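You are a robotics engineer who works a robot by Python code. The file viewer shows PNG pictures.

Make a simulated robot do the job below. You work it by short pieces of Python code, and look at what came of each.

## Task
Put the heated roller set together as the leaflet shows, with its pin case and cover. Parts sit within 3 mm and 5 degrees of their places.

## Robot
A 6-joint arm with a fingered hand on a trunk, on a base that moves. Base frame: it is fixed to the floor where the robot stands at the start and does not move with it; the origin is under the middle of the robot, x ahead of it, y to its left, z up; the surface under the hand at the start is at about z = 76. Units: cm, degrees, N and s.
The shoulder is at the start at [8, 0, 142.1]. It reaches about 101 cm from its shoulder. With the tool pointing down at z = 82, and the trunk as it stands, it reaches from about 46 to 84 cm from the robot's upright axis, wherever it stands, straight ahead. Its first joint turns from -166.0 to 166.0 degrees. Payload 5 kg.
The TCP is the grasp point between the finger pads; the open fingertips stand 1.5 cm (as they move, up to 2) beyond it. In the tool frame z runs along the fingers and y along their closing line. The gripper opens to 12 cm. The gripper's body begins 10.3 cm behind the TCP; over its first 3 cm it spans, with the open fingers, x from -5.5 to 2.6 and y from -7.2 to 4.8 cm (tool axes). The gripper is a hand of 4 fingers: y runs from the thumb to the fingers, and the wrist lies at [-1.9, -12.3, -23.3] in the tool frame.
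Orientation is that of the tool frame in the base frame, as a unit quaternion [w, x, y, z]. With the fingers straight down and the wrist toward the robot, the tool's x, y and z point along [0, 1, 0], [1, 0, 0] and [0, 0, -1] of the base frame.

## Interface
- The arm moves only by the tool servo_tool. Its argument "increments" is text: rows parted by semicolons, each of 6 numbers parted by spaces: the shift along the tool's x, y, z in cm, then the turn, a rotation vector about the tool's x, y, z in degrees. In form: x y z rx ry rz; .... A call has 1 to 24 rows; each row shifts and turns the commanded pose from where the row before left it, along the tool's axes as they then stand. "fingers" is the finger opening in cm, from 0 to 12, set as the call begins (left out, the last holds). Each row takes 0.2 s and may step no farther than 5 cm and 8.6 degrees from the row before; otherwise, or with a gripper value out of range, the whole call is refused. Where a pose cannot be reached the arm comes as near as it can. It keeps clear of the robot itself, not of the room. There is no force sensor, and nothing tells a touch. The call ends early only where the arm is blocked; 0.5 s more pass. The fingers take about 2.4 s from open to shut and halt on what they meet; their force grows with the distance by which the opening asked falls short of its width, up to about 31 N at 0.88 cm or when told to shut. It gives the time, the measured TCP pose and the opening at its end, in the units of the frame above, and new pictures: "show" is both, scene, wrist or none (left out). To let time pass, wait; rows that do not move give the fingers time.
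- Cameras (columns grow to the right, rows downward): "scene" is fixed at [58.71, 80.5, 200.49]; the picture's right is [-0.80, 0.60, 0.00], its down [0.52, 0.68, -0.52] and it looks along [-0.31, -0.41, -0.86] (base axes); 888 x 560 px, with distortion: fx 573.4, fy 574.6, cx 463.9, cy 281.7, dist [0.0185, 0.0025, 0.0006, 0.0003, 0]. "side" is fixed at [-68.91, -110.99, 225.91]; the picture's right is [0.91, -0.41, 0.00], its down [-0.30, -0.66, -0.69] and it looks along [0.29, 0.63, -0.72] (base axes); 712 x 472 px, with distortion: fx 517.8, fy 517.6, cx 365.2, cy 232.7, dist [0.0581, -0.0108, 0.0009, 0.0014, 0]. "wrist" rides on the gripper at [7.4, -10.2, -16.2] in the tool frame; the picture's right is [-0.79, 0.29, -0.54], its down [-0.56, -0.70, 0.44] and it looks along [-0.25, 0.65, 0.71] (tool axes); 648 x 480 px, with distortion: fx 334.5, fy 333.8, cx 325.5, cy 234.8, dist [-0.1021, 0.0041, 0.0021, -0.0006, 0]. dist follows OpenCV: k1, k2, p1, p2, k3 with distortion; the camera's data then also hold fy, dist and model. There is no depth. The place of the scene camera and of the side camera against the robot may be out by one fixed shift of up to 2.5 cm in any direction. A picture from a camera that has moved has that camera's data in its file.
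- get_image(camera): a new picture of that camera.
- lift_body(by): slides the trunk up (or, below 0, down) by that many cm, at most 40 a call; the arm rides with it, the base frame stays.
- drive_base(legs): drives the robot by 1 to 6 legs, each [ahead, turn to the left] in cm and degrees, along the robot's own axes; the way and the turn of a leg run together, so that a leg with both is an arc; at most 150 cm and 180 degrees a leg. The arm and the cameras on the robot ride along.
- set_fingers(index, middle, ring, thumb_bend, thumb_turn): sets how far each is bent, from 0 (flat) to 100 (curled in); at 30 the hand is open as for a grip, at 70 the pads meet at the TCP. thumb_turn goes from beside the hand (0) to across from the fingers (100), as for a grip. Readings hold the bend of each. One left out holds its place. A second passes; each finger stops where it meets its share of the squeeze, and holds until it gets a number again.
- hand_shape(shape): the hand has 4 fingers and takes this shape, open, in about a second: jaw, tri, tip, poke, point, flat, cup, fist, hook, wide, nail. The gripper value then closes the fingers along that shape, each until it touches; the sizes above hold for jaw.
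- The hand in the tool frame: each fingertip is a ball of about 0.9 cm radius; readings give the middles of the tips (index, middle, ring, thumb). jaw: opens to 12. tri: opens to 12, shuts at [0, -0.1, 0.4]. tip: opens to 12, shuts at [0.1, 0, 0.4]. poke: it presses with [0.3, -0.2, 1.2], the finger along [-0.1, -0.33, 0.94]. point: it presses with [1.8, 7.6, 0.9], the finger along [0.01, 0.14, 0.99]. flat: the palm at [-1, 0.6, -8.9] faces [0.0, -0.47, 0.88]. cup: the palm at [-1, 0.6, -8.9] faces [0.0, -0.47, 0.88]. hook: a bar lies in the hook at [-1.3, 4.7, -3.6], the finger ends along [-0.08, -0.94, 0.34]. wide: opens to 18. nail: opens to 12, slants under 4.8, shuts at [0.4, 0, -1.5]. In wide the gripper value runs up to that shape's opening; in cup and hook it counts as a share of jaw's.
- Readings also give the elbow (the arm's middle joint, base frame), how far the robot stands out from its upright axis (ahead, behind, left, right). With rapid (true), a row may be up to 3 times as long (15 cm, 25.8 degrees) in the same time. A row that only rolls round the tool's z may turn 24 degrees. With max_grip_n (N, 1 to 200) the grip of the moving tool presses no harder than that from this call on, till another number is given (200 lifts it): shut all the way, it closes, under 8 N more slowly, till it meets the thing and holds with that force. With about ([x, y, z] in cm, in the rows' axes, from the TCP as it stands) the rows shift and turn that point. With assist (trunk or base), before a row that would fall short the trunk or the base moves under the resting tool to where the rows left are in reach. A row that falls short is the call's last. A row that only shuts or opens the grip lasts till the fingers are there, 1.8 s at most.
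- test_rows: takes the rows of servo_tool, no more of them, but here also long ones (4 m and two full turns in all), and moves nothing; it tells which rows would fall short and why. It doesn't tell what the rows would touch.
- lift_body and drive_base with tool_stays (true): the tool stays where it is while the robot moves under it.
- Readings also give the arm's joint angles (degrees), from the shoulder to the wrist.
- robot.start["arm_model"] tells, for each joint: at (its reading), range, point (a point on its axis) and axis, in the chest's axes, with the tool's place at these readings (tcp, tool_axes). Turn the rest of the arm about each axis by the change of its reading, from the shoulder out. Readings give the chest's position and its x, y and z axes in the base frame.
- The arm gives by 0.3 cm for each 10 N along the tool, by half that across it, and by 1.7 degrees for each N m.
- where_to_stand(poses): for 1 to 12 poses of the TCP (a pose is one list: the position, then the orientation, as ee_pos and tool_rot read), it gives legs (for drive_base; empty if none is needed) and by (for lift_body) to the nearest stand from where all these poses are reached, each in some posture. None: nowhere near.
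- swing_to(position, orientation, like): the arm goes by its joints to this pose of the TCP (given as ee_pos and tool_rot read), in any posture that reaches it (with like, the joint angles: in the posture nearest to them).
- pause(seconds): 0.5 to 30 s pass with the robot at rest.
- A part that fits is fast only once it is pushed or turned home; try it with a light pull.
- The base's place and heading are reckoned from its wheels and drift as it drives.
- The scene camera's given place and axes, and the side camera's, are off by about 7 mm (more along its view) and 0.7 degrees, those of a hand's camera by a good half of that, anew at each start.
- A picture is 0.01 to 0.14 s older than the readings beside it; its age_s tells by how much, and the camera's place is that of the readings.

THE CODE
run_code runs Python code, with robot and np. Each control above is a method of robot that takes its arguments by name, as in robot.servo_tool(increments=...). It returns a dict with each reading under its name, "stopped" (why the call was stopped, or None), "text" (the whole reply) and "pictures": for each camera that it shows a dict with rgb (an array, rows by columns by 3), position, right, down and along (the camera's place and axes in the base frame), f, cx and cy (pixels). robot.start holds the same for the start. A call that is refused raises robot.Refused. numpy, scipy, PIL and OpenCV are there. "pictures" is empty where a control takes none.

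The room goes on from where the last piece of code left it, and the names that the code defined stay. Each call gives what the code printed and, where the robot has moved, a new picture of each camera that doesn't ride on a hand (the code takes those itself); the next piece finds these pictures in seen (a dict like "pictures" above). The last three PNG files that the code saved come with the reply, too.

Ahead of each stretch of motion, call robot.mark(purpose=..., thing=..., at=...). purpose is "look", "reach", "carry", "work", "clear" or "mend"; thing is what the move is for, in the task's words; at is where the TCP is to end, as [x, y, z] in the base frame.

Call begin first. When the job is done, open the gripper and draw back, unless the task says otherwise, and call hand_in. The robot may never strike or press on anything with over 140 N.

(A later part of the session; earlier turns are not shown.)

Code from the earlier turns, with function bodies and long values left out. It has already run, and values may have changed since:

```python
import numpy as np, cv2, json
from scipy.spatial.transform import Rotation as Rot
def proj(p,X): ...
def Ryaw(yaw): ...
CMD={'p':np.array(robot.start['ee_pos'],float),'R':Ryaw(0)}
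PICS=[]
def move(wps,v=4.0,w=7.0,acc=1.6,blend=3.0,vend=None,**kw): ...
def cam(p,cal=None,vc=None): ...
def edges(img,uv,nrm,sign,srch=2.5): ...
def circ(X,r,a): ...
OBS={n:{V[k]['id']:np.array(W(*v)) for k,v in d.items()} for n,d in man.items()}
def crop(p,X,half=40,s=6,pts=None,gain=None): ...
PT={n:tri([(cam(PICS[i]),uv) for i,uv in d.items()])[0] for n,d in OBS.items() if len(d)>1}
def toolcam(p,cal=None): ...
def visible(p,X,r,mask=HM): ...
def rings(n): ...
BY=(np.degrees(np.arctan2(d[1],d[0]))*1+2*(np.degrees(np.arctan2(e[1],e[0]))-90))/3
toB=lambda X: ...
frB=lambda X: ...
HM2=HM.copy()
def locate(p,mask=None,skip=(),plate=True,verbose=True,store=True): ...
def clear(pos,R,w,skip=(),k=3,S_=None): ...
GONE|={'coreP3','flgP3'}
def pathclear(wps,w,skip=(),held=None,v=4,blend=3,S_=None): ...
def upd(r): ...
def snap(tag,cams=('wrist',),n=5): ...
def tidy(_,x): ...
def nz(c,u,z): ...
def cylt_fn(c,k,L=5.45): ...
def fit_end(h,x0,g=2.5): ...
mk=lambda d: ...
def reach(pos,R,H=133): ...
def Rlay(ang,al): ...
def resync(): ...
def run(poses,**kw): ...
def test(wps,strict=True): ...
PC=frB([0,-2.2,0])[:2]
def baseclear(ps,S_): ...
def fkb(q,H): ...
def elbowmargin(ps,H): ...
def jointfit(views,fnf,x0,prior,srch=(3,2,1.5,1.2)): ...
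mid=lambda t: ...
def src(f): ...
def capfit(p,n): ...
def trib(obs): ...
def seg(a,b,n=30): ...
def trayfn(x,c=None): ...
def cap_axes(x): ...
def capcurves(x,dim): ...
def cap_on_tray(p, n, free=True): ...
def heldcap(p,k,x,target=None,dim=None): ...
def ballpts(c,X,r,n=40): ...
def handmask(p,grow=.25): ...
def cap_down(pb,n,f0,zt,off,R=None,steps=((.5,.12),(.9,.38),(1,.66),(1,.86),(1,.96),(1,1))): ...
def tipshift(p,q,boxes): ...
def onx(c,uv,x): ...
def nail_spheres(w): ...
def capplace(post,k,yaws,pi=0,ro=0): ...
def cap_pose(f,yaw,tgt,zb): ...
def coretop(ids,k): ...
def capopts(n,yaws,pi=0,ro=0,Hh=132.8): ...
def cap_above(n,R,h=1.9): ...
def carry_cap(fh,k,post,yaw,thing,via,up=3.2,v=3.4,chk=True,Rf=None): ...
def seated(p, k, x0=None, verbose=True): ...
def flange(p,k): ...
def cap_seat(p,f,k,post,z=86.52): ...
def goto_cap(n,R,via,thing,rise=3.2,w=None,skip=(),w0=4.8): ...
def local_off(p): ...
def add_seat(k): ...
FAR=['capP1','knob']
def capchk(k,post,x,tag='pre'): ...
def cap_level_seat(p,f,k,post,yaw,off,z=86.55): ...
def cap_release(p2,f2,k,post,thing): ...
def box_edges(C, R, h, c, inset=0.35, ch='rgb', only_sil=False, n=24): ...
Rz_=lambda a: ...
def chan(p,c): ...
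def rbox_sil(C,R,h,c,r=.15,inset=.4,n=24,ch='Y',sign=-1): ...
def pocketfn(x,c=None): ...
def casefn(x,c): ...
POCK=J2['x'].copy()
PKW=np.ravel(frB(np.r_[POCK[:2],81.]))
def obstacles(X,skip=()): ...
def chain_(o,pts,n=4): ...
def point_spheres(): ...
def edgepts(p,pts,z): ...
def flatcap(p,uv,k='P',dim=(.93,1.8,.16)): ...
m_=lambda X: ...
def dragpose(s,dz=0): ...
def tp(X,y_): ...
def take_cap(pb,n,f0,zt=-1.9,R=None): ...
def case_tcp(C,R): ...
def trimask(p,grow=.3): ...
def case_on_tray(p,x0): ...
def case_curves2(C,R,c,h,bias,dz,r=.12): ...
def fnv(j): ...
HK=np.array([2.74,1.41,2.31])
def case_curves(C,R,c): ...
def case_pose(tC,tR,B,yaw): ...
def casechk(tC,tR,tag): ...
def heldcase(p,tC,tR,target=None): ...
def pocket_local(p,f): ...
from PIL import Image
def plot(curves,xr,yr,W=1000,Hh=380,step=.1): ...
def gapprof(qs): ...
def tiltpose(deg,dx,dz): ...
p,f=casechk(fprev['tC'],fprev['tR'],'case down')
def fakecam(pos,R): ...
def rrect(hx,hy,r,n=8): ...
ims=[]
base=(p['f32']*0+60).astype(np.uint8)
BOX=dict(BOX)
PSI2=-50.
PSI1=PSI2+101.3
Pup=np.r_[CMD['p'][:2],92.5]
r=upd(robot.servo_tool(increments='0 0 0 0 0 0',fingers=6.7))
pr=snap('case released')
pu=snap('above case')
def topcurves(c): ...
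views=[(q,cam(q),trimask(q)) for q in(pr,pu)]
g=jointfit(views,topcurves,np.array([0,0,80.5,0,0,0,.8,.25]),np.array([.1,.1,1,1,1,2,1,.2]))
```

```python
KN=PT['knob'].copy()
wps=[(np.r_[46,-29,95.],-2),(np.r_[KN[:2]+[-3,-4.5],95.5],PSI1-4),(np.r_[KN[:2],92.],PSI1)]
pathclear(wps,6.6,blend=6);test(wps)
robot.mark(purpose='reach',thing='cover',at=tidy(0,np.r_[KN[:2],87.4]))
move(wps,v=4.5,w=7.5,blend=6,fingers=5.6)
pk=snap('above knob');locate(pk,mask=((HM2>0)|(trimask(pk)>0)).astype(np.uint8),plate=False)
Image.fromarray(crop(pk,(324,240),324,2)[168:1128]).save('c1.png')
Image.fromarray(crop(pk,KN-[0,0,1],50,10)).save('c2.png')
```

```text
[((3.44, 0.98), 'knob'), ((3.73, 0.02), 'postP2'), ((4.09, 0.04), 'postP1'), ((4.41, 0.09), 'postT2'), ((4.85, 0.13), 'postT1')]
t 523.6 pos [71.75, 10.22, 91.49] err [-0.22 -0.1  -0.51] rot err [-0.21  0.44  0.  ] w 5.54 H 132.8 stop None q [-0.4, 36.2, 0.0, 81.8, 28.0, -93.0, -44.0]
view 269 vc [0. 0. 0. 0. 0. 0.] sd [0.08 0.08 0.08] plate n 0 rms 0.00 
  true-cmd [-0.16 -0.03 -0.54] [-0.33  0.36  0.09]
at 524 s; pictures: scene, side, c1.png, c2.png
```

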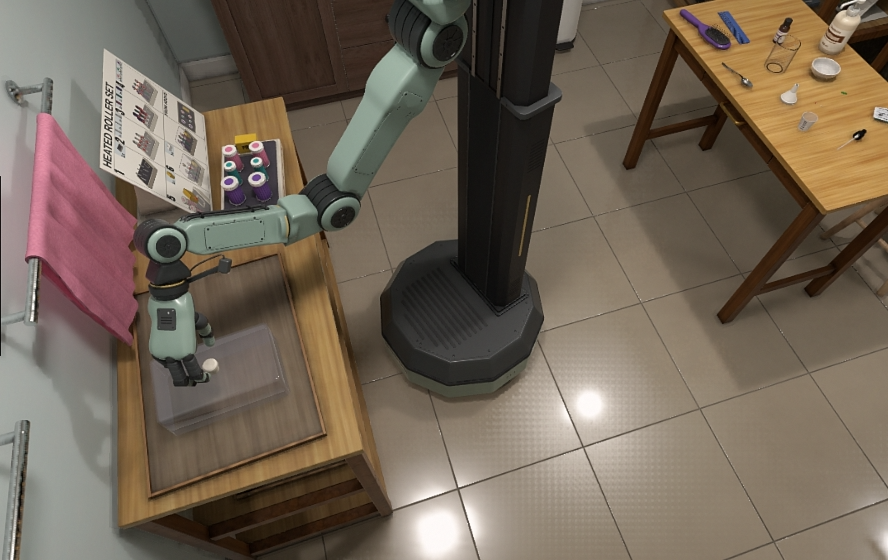

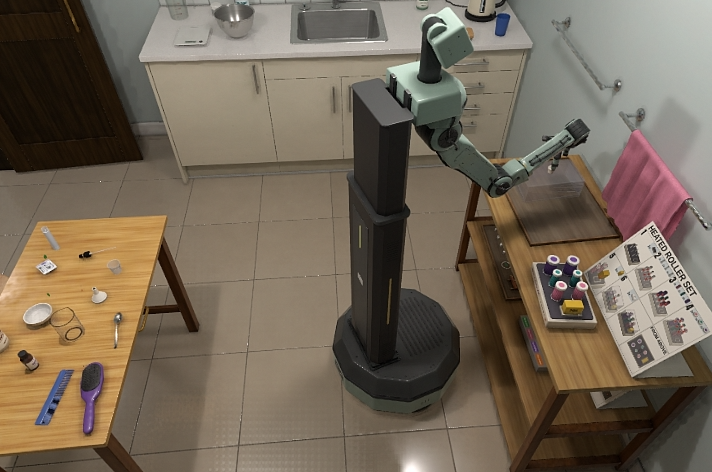

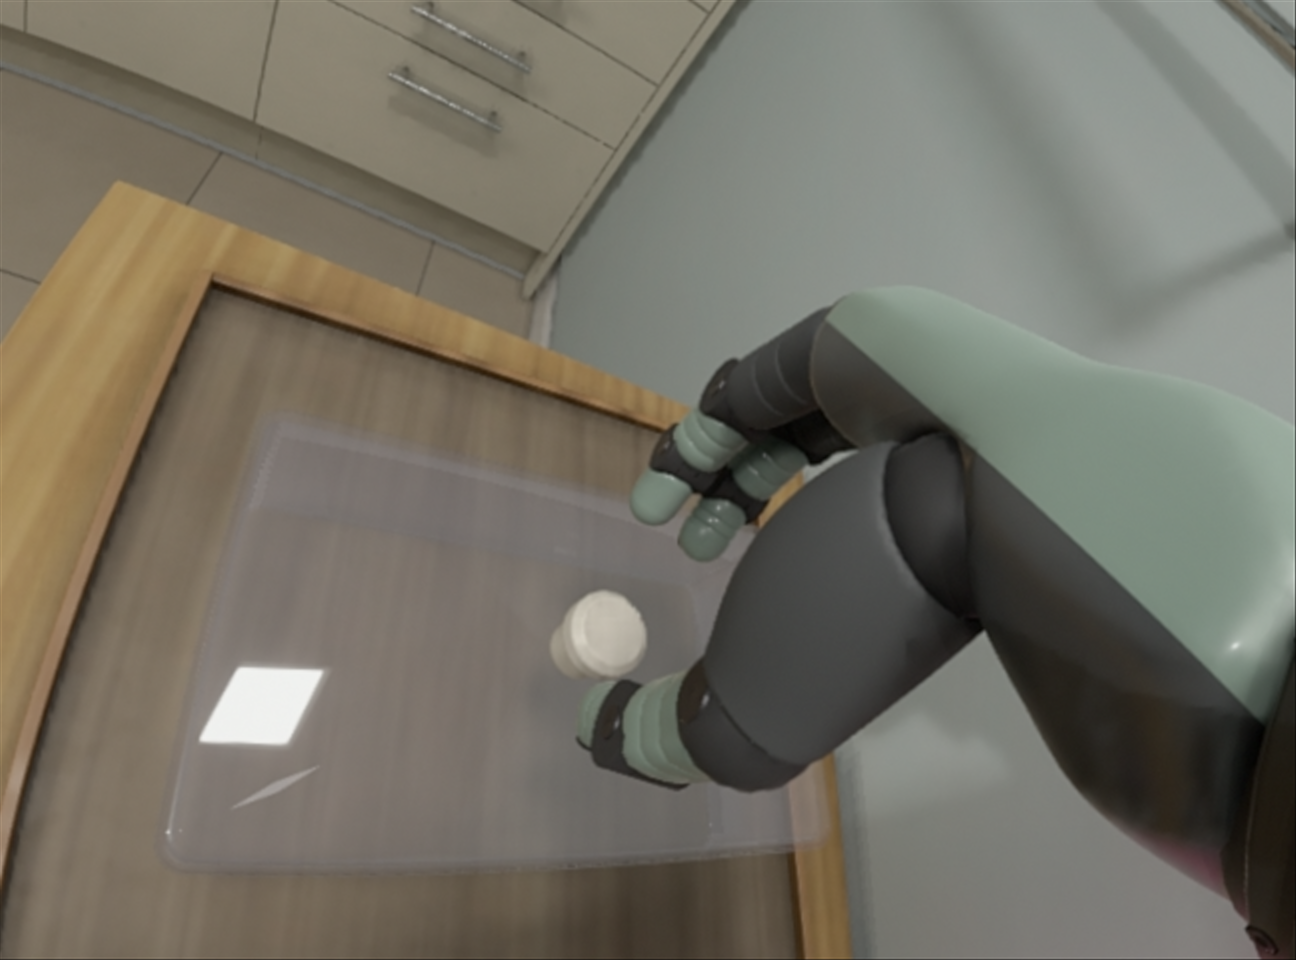

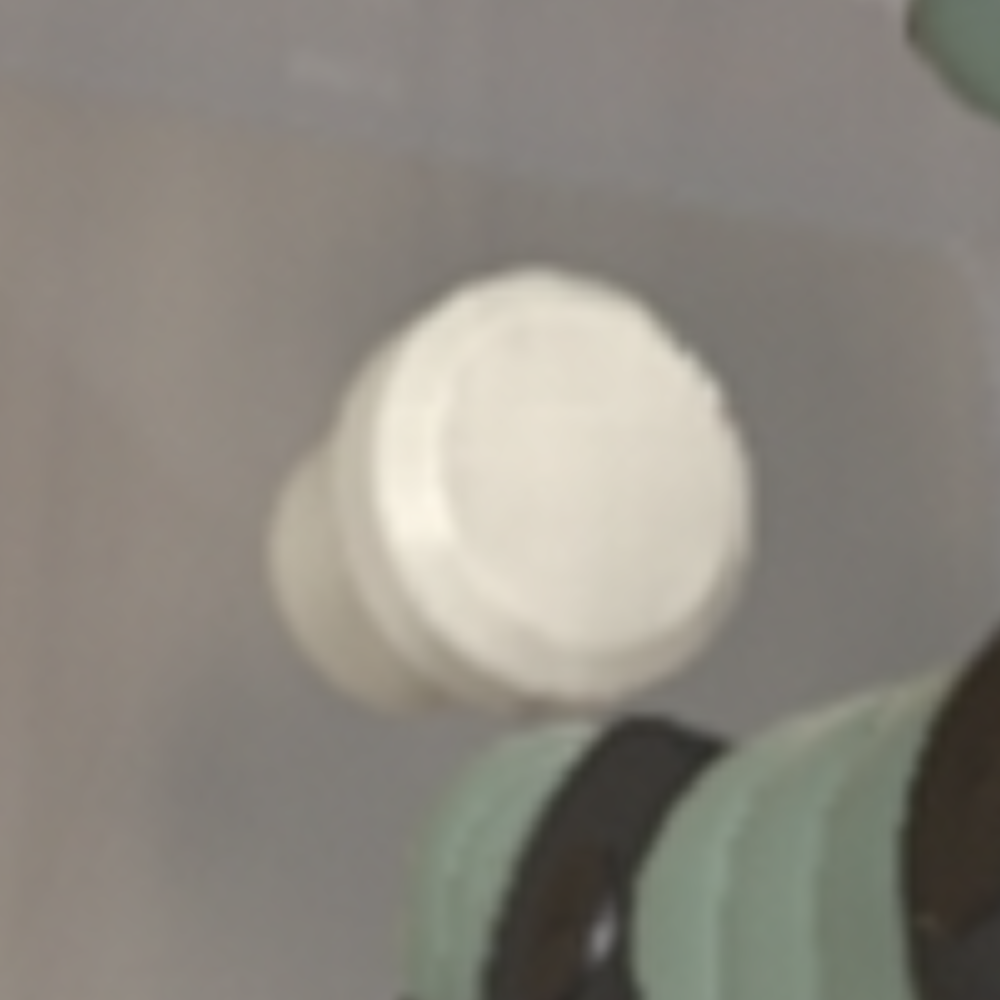

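```python
print(rings('knob'),{k:np.round(v,1) for k,v in OBS['knob'].items()})
c=cam(pk);mk=trimask(pk,.15)
def arc(c,C,r,a0,half,sign,ch='L',w=1,n=30):
    near=np.arctan2(*(c['position']-C)[1::-1]);a=near+np.radians(a0+np.linspace(-half,half,n))
    return (circ(C,r,a),circ(C,r+.1,a),sign,ch,w)
def knobcurves(c):
    def fn(y):
        x0,y0,zt,rt,zc,rh,zb,zs,rs=y;C=lambda z:np.array([x0,y0,z])
        return [arc(c,C(zt),rt,180,45,-1),arc(c,C(zc),rh,105,18,-1,n=10),arc(c,C(zc),rh,-105,18,-1,n=10),arc(c,C(zc),rh,-15,45,-1,w=.7),arc(c,C(zb),rh,-30,45,-1,w=.7),arc(c,C(zs),rs,-10,60,-1)]
    return fn
y0=np.r_[KN[:2],88.3,1.25,88.0,1.52,87.4,85.7,1.1]
g=jointfit([(pk,c,mk)],knobcurves,y0,np.array([.3,.3,.1,.2,.3,.2,.5,.5,.3]),srch=(3,2,1.5,1.2))
print(g['x'],g['rms'],g['n'])
Image.fromarray(crop(pk,KN-[0,0,1],40,12,[g['E'][0],g['M'][0]])).save('c1.png')
im=pk['f32'].copy();b=im[...,2]/np.maximum(im[...,0],1);b=np.clip((b-.7)/.4,0,1)*255
Image.fromarray(cv2.resize(b[180:480,40:460].astype(np.uint8),None,fx=3.5,fy=3.5,interpolation=cv2.INTER_CUBIC)).save('c2.png')
L_=im.mean(2);Image.fromarray(cv2.resize(np.clip((im[180:480,40:460]-70)*4.2,0,255).astype(np.uint8),None,fx=3.5,fy=3.5,interpolation=cv2.INTER_CUBIC)).save('c3.png')
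```

```text
[(1.52, -1, 'L', None)] {8: array([120.9,  79. ]), 9: array([245.2, 170.6]), 12: array([286.3, 108.6]), 13: array([326.4,  54.3]), 14: array([325.6,  55.3]), 69: array([277.3, 213.7]), 71: array([289.3, 197.9]), 112: array([483.3, 369.3]), 141: array([ 62.7, 165.9]), 142: array([78.6, 70.7]), 145: array([ 72.1, 135.6])}
[71.88 10.2  88.26  1.48 88.24  1.5  87.63 85.82  1.11] 0.09084784566666601 [140]
at 524 s; pictures: c1.png, c2.png, c3.png
```

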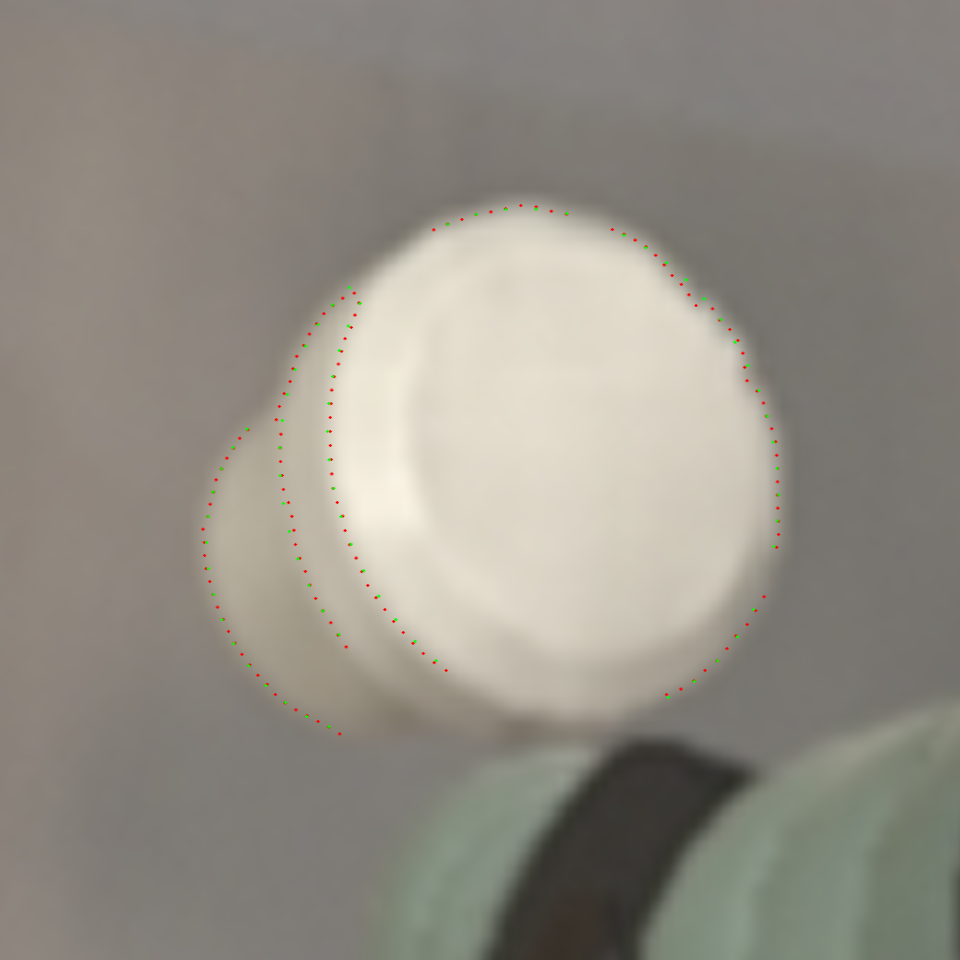

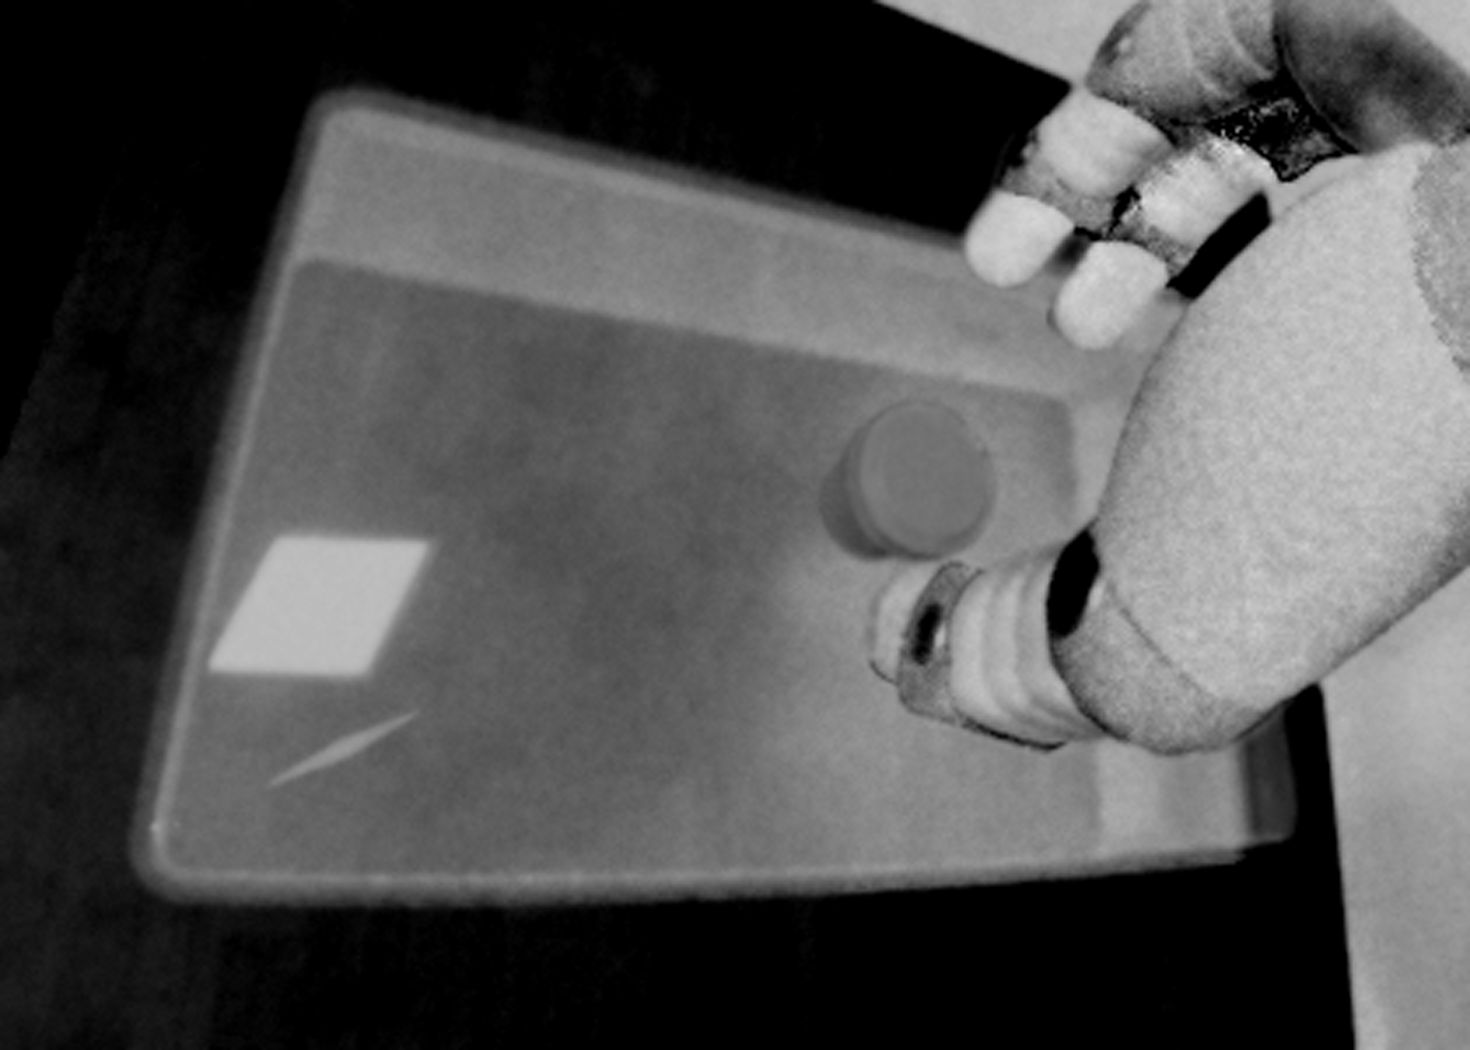

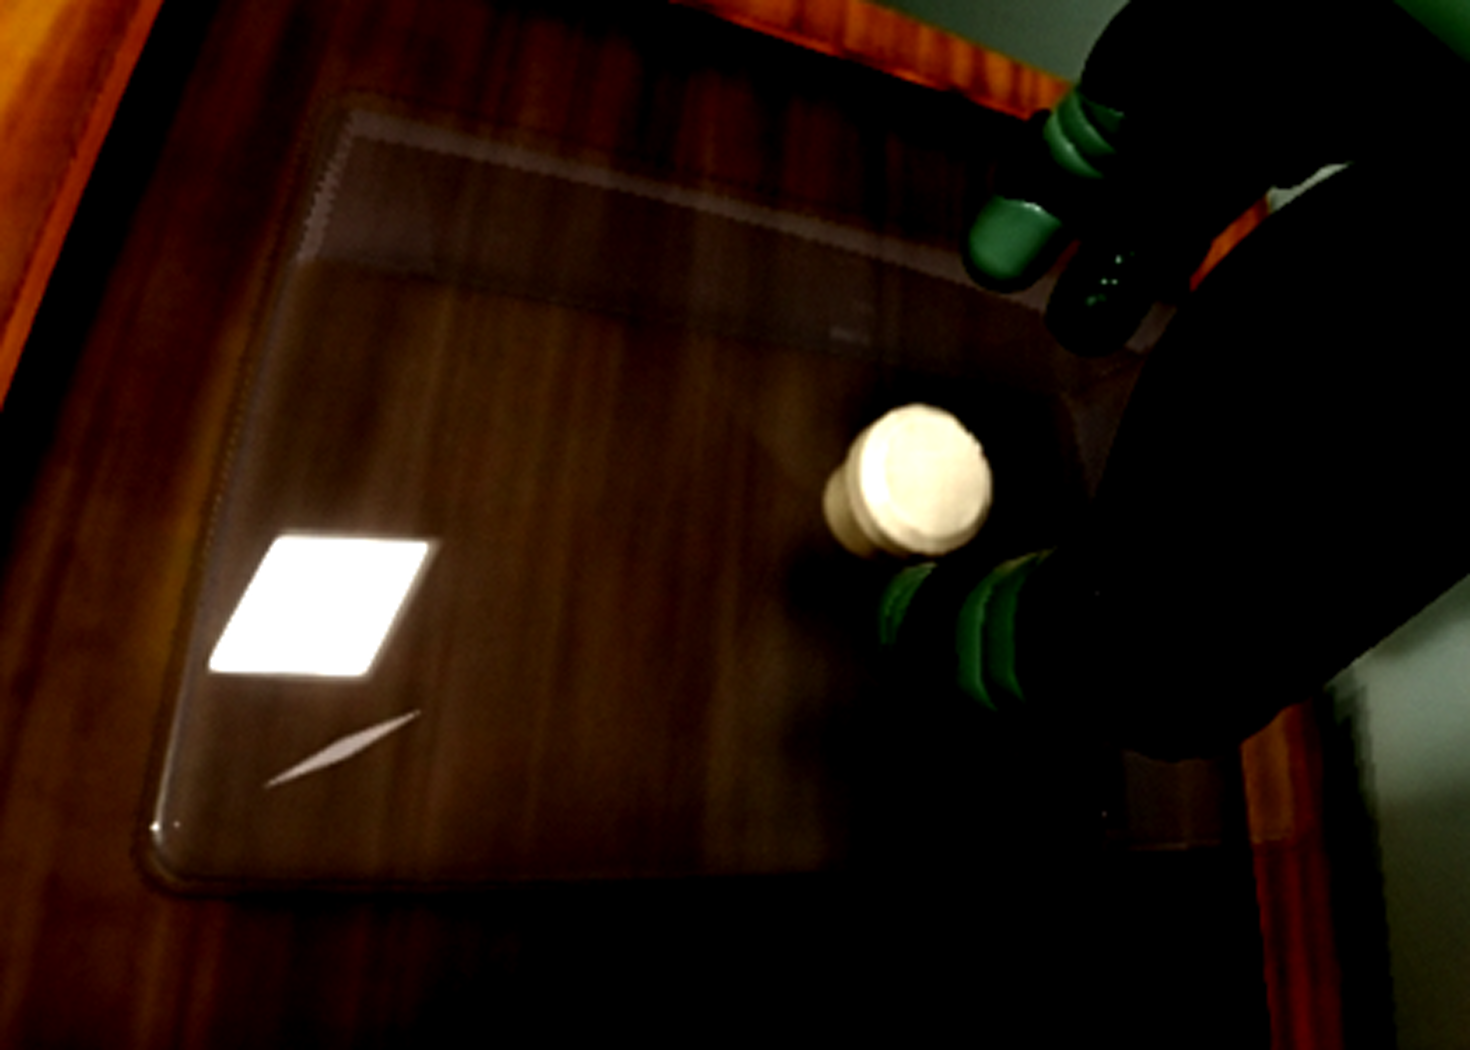

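```python
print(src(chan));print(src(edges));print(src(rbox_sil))
def br(q):
    im=np.maximum(q['f32'],4);return 100*np.log(im[...,2]/im[...,0])
def brim(q,lo=-45,hi=15): return np.repeat(np.clip((br(q)-lo)/(hi-lo)*255,0,255).astype(np.uint8)[...,None],3,2)
ids=[8,9,12,69,71,112,141,142,145]
Image.fromarray(np.vstack([np.hstack([brim(PICS[i]) for i in ids[k:k+3]]) for k in(0,3,6)])).save('c1.png')
```

```text
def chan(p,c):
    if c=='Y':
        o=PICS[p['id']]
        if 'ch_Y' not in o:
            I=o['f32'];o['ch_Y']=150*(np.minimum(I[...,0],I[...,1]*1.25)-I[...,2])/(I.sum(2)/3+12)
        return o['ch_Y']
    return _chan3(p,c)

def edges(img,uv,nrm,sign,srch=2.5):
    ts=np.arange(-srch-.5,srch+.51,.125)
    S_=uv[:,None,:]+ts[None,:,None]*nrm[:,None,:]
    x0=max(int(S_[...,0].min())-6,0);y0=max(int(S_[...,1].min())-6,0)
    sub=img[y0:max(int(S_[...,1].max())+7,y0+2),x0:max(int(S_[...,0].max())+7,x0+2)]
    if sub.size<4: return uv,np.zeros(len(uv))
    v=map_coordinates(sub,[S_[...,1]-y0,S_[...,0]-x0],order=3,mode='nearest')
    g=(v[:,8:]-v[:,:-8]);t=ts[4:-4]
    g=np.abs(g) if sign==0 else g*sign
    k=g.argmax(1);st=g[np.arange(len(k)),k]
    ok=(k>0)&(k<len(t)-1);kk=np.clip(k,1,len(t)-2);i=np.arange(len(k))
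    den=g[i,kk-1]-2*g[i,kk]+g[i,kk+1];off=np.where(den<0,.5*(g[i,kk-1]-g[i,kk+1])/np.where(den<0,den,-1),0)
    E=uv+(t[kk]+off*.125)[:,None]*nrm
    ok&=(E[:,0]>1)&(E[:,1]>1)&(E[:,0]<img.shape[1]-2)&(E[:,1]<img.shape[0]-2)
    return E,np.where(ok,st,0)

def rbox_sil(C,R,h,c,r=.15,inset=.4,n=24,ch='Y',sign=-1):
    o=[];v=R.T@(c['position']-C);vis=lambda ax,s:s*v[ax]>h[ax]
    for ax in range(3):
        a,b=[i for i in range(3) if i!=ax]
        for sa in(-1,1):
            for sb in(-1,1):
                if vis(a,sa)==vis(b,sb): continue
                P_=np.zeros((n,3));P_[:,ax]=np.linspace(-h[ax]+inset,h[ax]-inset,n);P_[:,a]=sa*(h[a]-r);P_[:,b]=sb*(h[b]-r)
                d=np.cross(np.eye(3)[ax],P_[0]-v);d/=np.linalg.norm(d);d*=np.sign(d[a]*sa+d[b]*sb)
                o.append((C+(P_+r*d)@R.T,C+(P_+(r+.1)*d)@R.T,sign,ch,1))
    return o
at 524 s; pictures: c1.png
```

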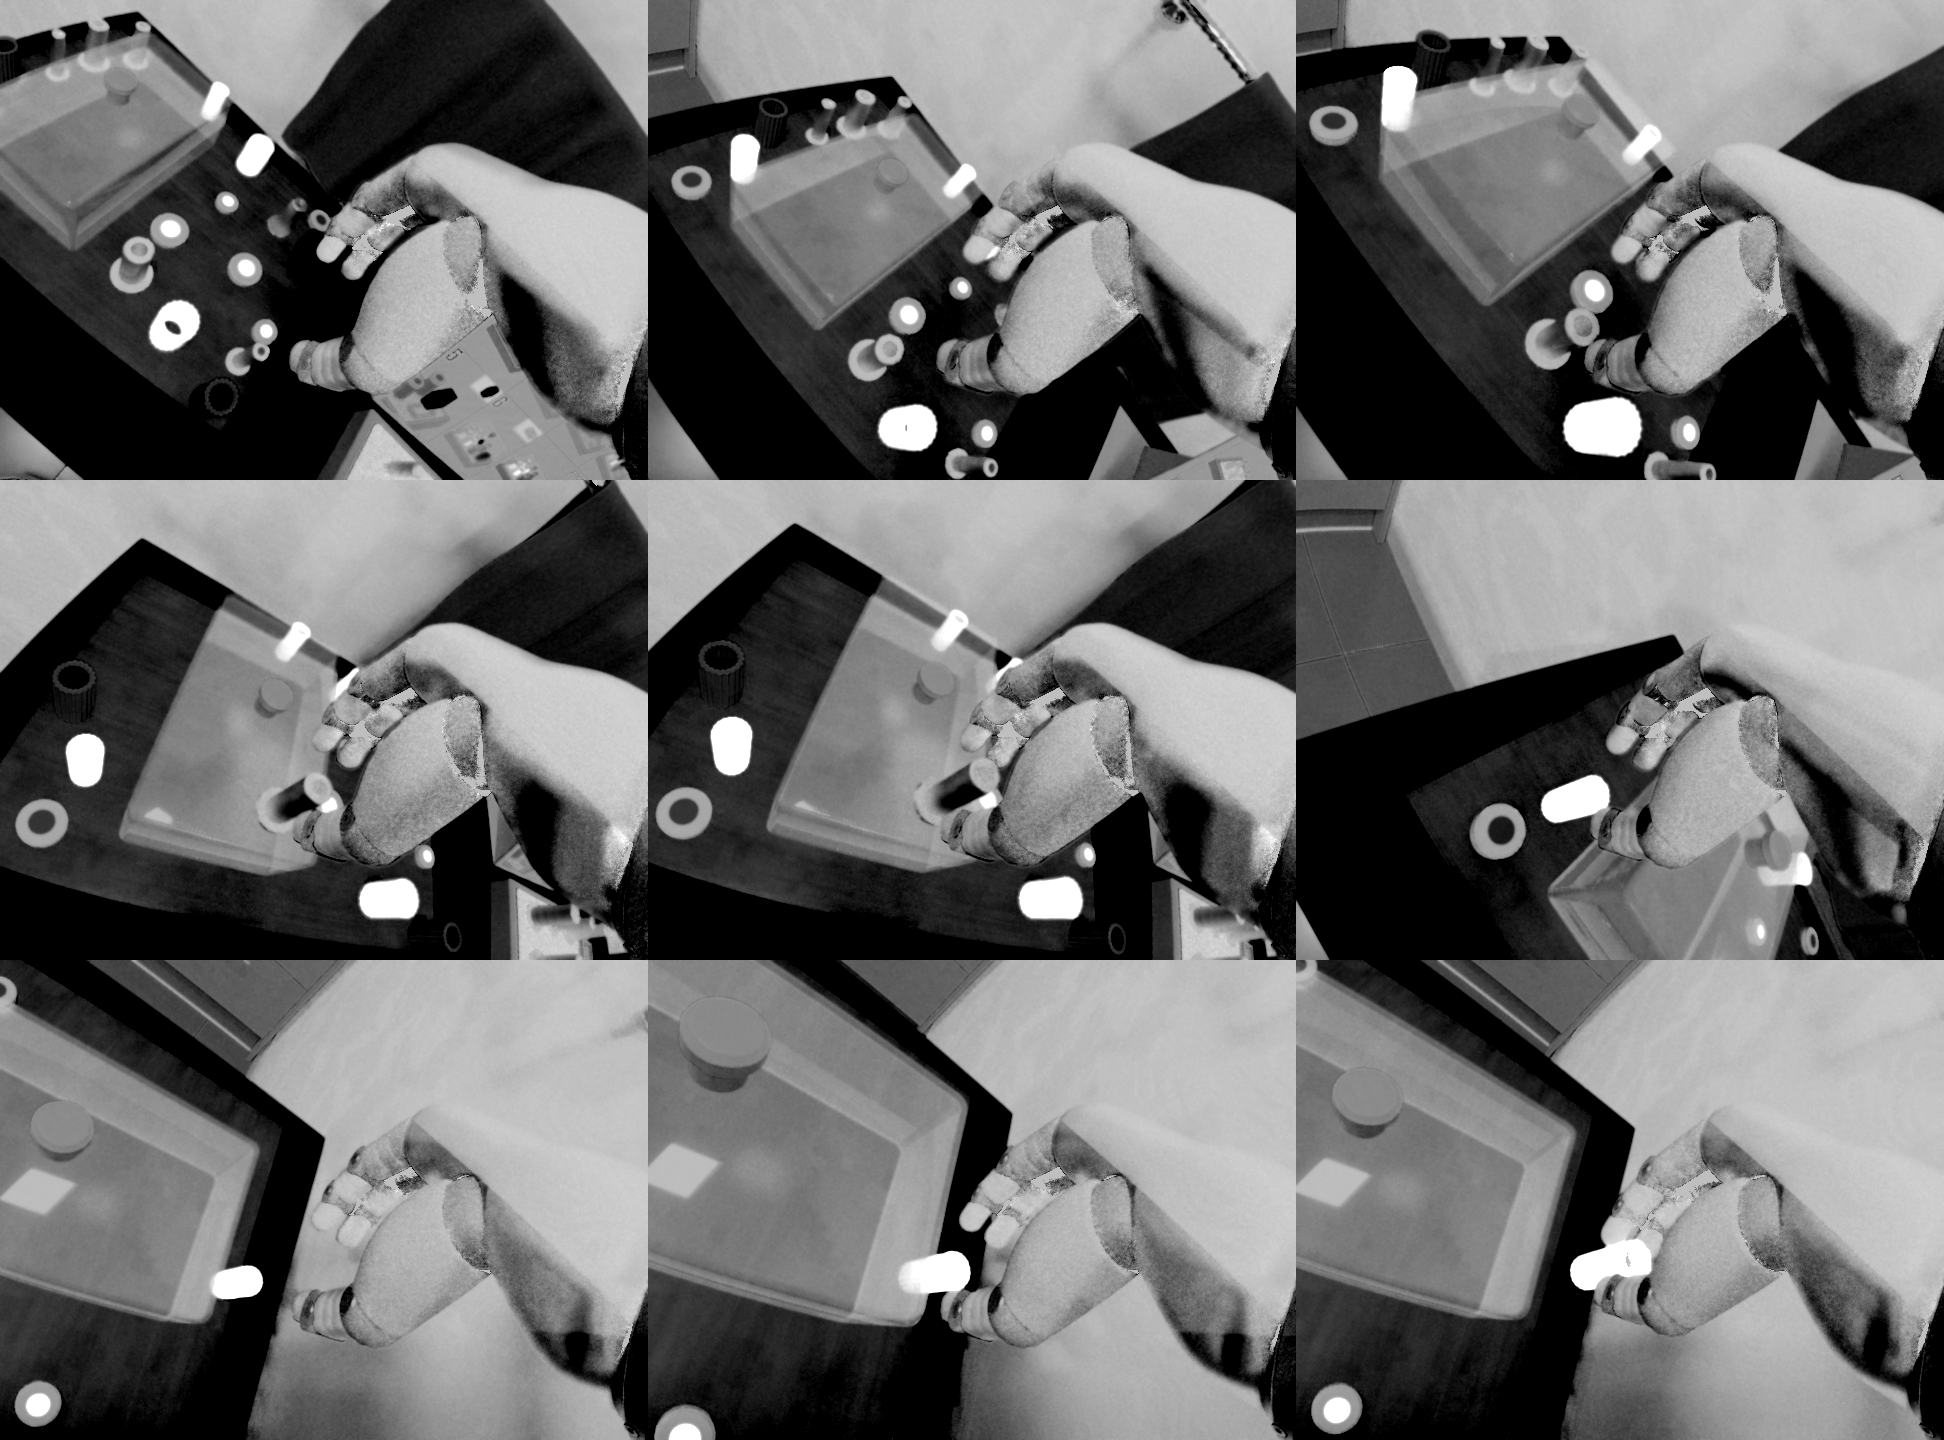

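```python
_chan4=chan
def chan(p,c):
    if c=='BR':
        o=PICS[p['id']]
        if 'ch_BR' not in o: o['ch_BR']=cv2.GaussianBlur(br(o).astype(np.float32),(0,0),.5)
        return o['ch_BR']
    return _chan4(p,c)
def cover_curves(Bc,R,c,hl,hw,hh,r,t,ch='BR',sign=-1,which='sbi',ins=1.3,n=40):
    # Bc: centre of the bottom opening; R columns: long axis, short axis, up
    o=[];v=R.T@(c['position']-Bc);h=(hl,hw)
    for a in(0,1):
        b=1-a
        for s in(-1,1):
            P_=np.zeros((n,3));P_[:,b]=np.linspace(-h[b]+ins,h[b]-ins,n);u=np.zeros(3);u[a]=s
            out=s*v[a]-h[a]
            if out<-.0 and 's' in which:
                P_[:,a]=s*(h[a]-r);P_[:,2]=hh-r;e=np.zeros(3);e[b]=1
                d=np.cross(e,P_[0]-v);d/=np.linalg.norm(d);d*=np.sign(d@u)
                o.append((Bc+(P_+r*d)@R.T,Bc+(P_+(r+.1)*d)@R.T,sign,ch,1))
            Q=P_.copy();Q[:,2]=0
            if out>.5 and 'b' in which: Q[:,a]=s*h[a];o.append((Bc+Q@R.T,Bc+(Q+.1*u)@R.T,sign,ch,1))
            if out<-2.5 and 'i' in which: Q[:,a]=s*(h[a]-t);o.append((Bc+Q@R.T,Bc+(Q+.1*u)@R.T,-sign,ch,1))
    return o
def covfn(c,c0=None):
    def fn(y): return cover_curves(np.r_[y[0],y[1],76.92],Rz_(y[2]),c,y[3],y[4],y[5],y[6],y[7])
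    return fn
def safe_fit(views,fnf,x0,prior,srch):
    return jointfit(views,fnf,x0,prior,srch)
y0=np.array([71.95,10.3,-14.3,12.3,7.45,8.85,.4,.25])
vs=[(PICS[i],cam(PICS[i]),HM2) for i in(8,9,12,69,71,141,142,145)]
try:
    g=jointfit(vs,covfn,y0,np.array([.3,.3,1,.5,.5,.3,.2,.2]),srch=(5,3,2,1.5));print(g['x'],g['rms'],g['n'])
except Exception as e: print(e)
def drawbr(q,pts,s=2):
    im=cv2.resize(brim(q),None,fx=s,fy=s,interpolation=cv2.INTER_CUBIC)
    for k,ps_ in enumerate(pts):
        for u in ps_:
            if np.abs(u).max()<2000: cv2.circle(im,tuple(int(round(((z+.5)*s-.5)*16)) for z in u),16,[(255,0,0),(0,255,0),(0,200,255),(255,255,0)][k],-1,cv2.LINE_AA,4)
    return im
Image.fromarray(np.vstack([np.hstack([drawbr(vs[i][0],[g['E'][i],g['M'][i]])[:,:900] for i in ii]) for ii in((0,3),(5,6))])).save('c1.png')
```

```text
[ 71.97  10.33 -15.37  12.39   7.41   8.84   0.64   0.29] 0.2985711600262059 [180, 158, 180, 154, 162, 157, 122, 158]
at 524 s; pictures: c1.png
```

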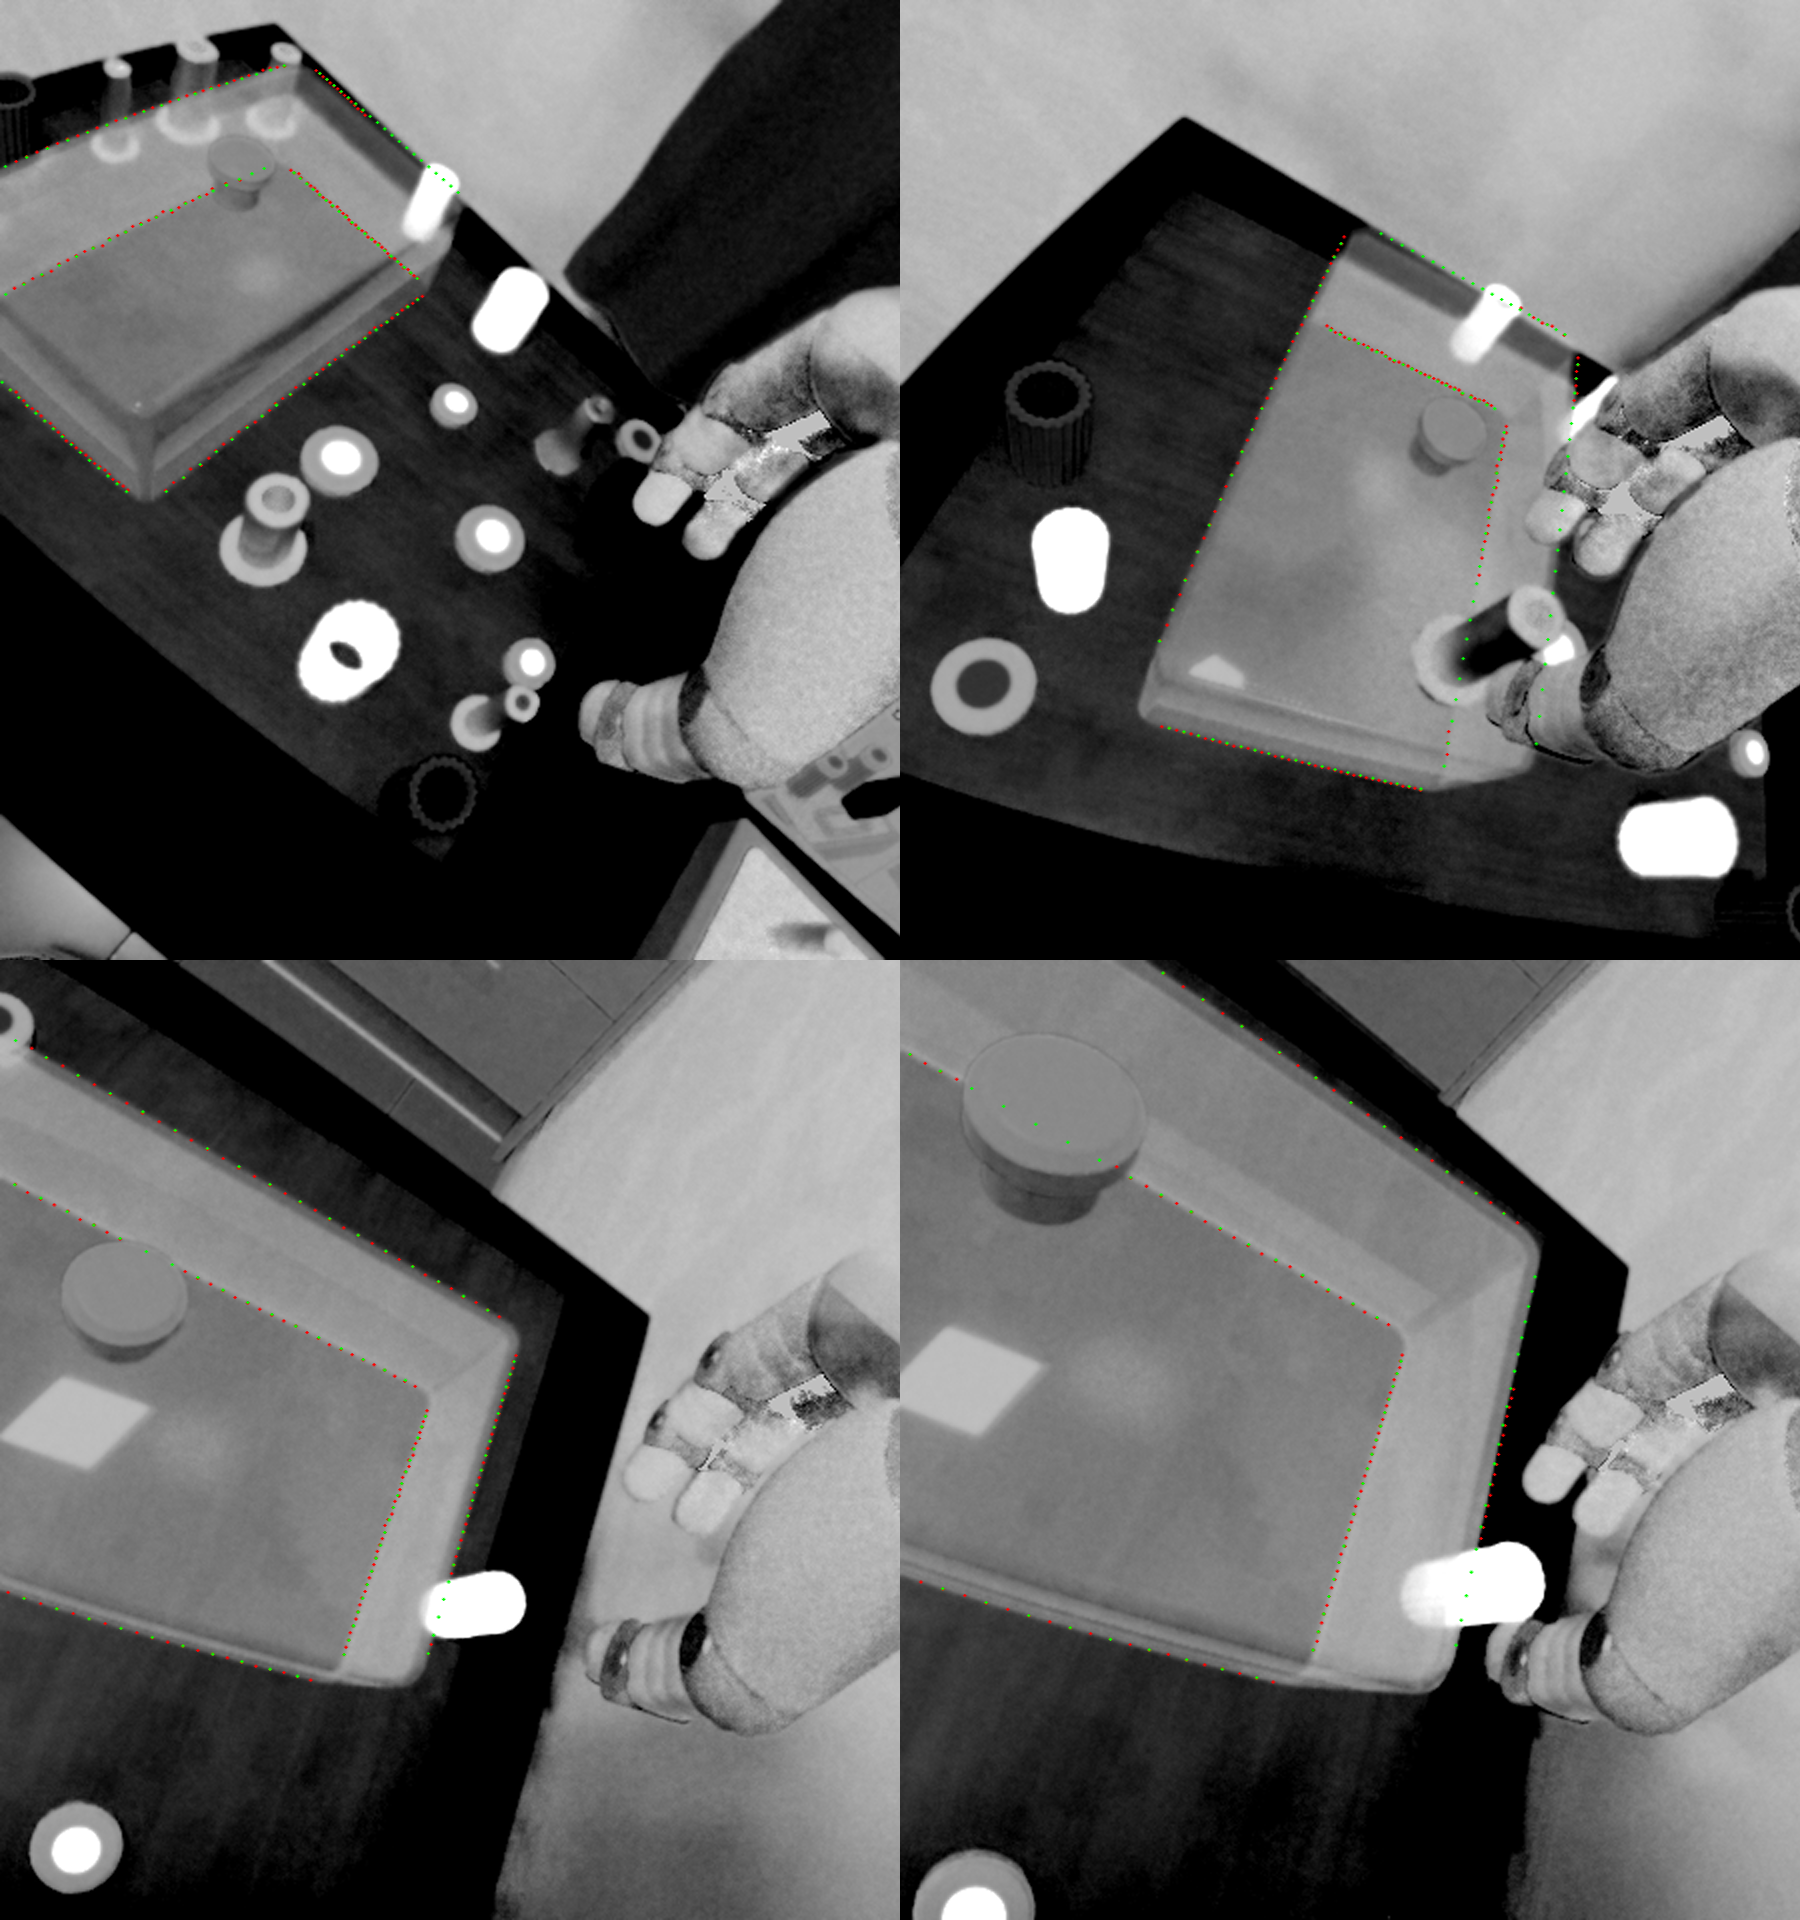

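```python
CD=g['x'][3:].copy()
mk=((HM2>0)|(trimask(pk)>0)).astype(np.uint8)
g1=jointfit([(pk,cam(pk),mk)],covfn,g['x'],np.array([.3,.3,2,.001,.001,.001,.001,.001]),srch=(5,3,2,1.5));print(g1['x'],g1['rms'],g1['n'])
g2=jointfit([(pk,cam(pk),mk)],covfn,g1['x'],np.array([.3,.3,2,.1,.1,.1,.1,.1]),srch=(3,2,1.5));print(g2['x'],g2['rms'],g2['n'])
Image.fromarray(drawbr(pk,[g1['E'][0],g1['M'][0]],3)[500:,100:1400]).save('c1.png')
cand=[]
for q in PICS:
    if q.get('cam')!='wrist' or 'f32' not in q: continue
    c=cam(q);b=np.ravel(toB(c['position']))
    for nm,X in(('-x',[-7.0,-2,80.3]),('+y',[0,9.84,80.3]),('-x+y',[-7,9.8,80.3]),('-x-y',[-7,-14.3,80.3])):
        Xw=np.ravel(frB(X))
        if visible(q,Xw,.8,HM2):
            d=b-X;cand.append((nm,q['id'],round(float(np.linalg.norm(d)),1),np.round(d,1)))
for nm in('-x','+y','-x+y','-x-y'):
    L_=[c_ for c_ in cand if c_[0]==nm]
    key=(lambda c_:c_[3][0]/c_[2]**2) if nm!='+y' else (lambda c_:-c_[3][1]/c_[2]**2)
    print(nm,[(c_[1],c_[2],c_[3]) for c_ in sorted(L_,key=key)[:6]])
```

```text
[ 71.85  10.22 -15.32  12.39   7.44   8.84   0.64   0.29] 0.18323300024938216 [140]
[ 71.91  10.2  -15.31  12.46   7.44   8.84   0.64   0.28] 0.18179629812959602 [139]
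-x [(171, 26.4, array([-16.3,  14.8,  14.5])), (76, 23.4, array([-7.7,  5. , 21.6])), (77, 23.6, array([-7.8,  5. , 21.7])), (157, 57.1, array([-34.4, -37.8, -25.5])), (102, 27.5, array([-7.8, 14.8, 21.9])), (103, 27.5, array([-7.8, 14.7, 21.9]))]
+y [(173, 37.0, array([-6.3, 33.1, 15.4])), (175, 37.1, array([-6.2, 33. , 15.8])), (178, 39.8, array([-16.5,  35.5,   7. ])), (179, 39.8, array([-16.6,  35.5,   7.1])), (134, 38.0, array([-11.5,  31.6,  17.6])), (135, 38.0, array([-11.5,  31.6,  17.6]))]
-x+y [(171, 22.0, array([-16.3,   3. ,  14.5])), (169, 38.7, array([-22.2,  -8.1,  30.7])), (102, 23.4, array([-7.8,  3. , 21.9])), (103, 23.4, array([-7.8,  2.9, 21.9])), (77, 24.0, array([-7.8, -6.8, 21.7])), (76, 23.9, array([-7.7, -6.8, 21.6]))]
-x-y [(157, 49.8, array([-34.4, -25.5, -25.5])), (171, 34.8, array([-16.3,  27.1,  14.5])), (76, 28.7, array([-7.7, 17.3, 21.6])), (75, 32.0, array([-7.5, 17.4, 25.8])), (43, 32.3, array([-7.4, 21.9, 22.6])), (42, 32.2, array([-7.3, 21.7, 22.5]))]
at 524 s; pictures: c1.png
```

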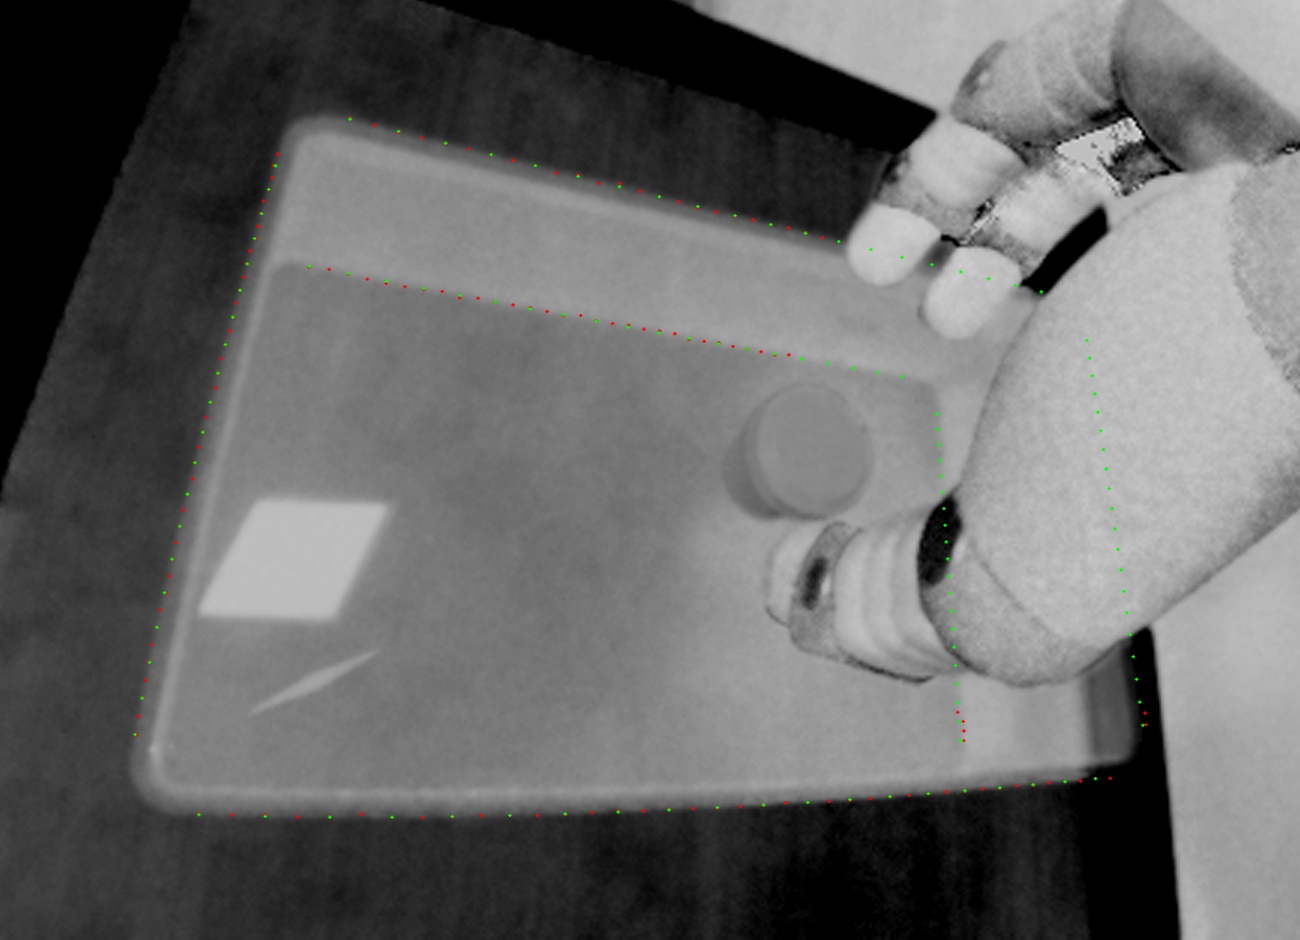

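```python
def cropg(q,X,half,s,gamma=.55):
    im=crop(q,X,half,s).astype(float)/255;return (255*im**(gamma/.8)).astype(np.uint8)
A=[cropg(PICS[171],np.ravel(frB([-6.5,8.5,80])),45,9),cropg(PICS[178],np.ravel(frB([-5,9,80])),45,9)]
B=[cropg(PICS[76],np.ravel(frB([-6.5,8.5,80])),45,9),cropg(PICS[173],np.ravel(frB([-5,9,80])),45,9)]
Image.fromarray(np.vstack([np.hstack(A),np.hstack(B)])).save('c1.png')
A=[cropg(PICS[262],np.ravel(frB([-6.5,-13,80])),45,9),cropg(PICS[262],np.ravel(frB([6.5,-13,80])),45,9)]
B=[cropg(PICS[268],np.ravel(frB([-6.5,-13,80])),45,9),cropg(PICS[268],np.ravel(frB([6.5,-13,80])),45,9)]
Image.fromarray(np.vstack([np.hstack(A),np.hstack(B)])).save('c2.png')
```

```text
at 524 s; pictures: c1.png, c2.png
```

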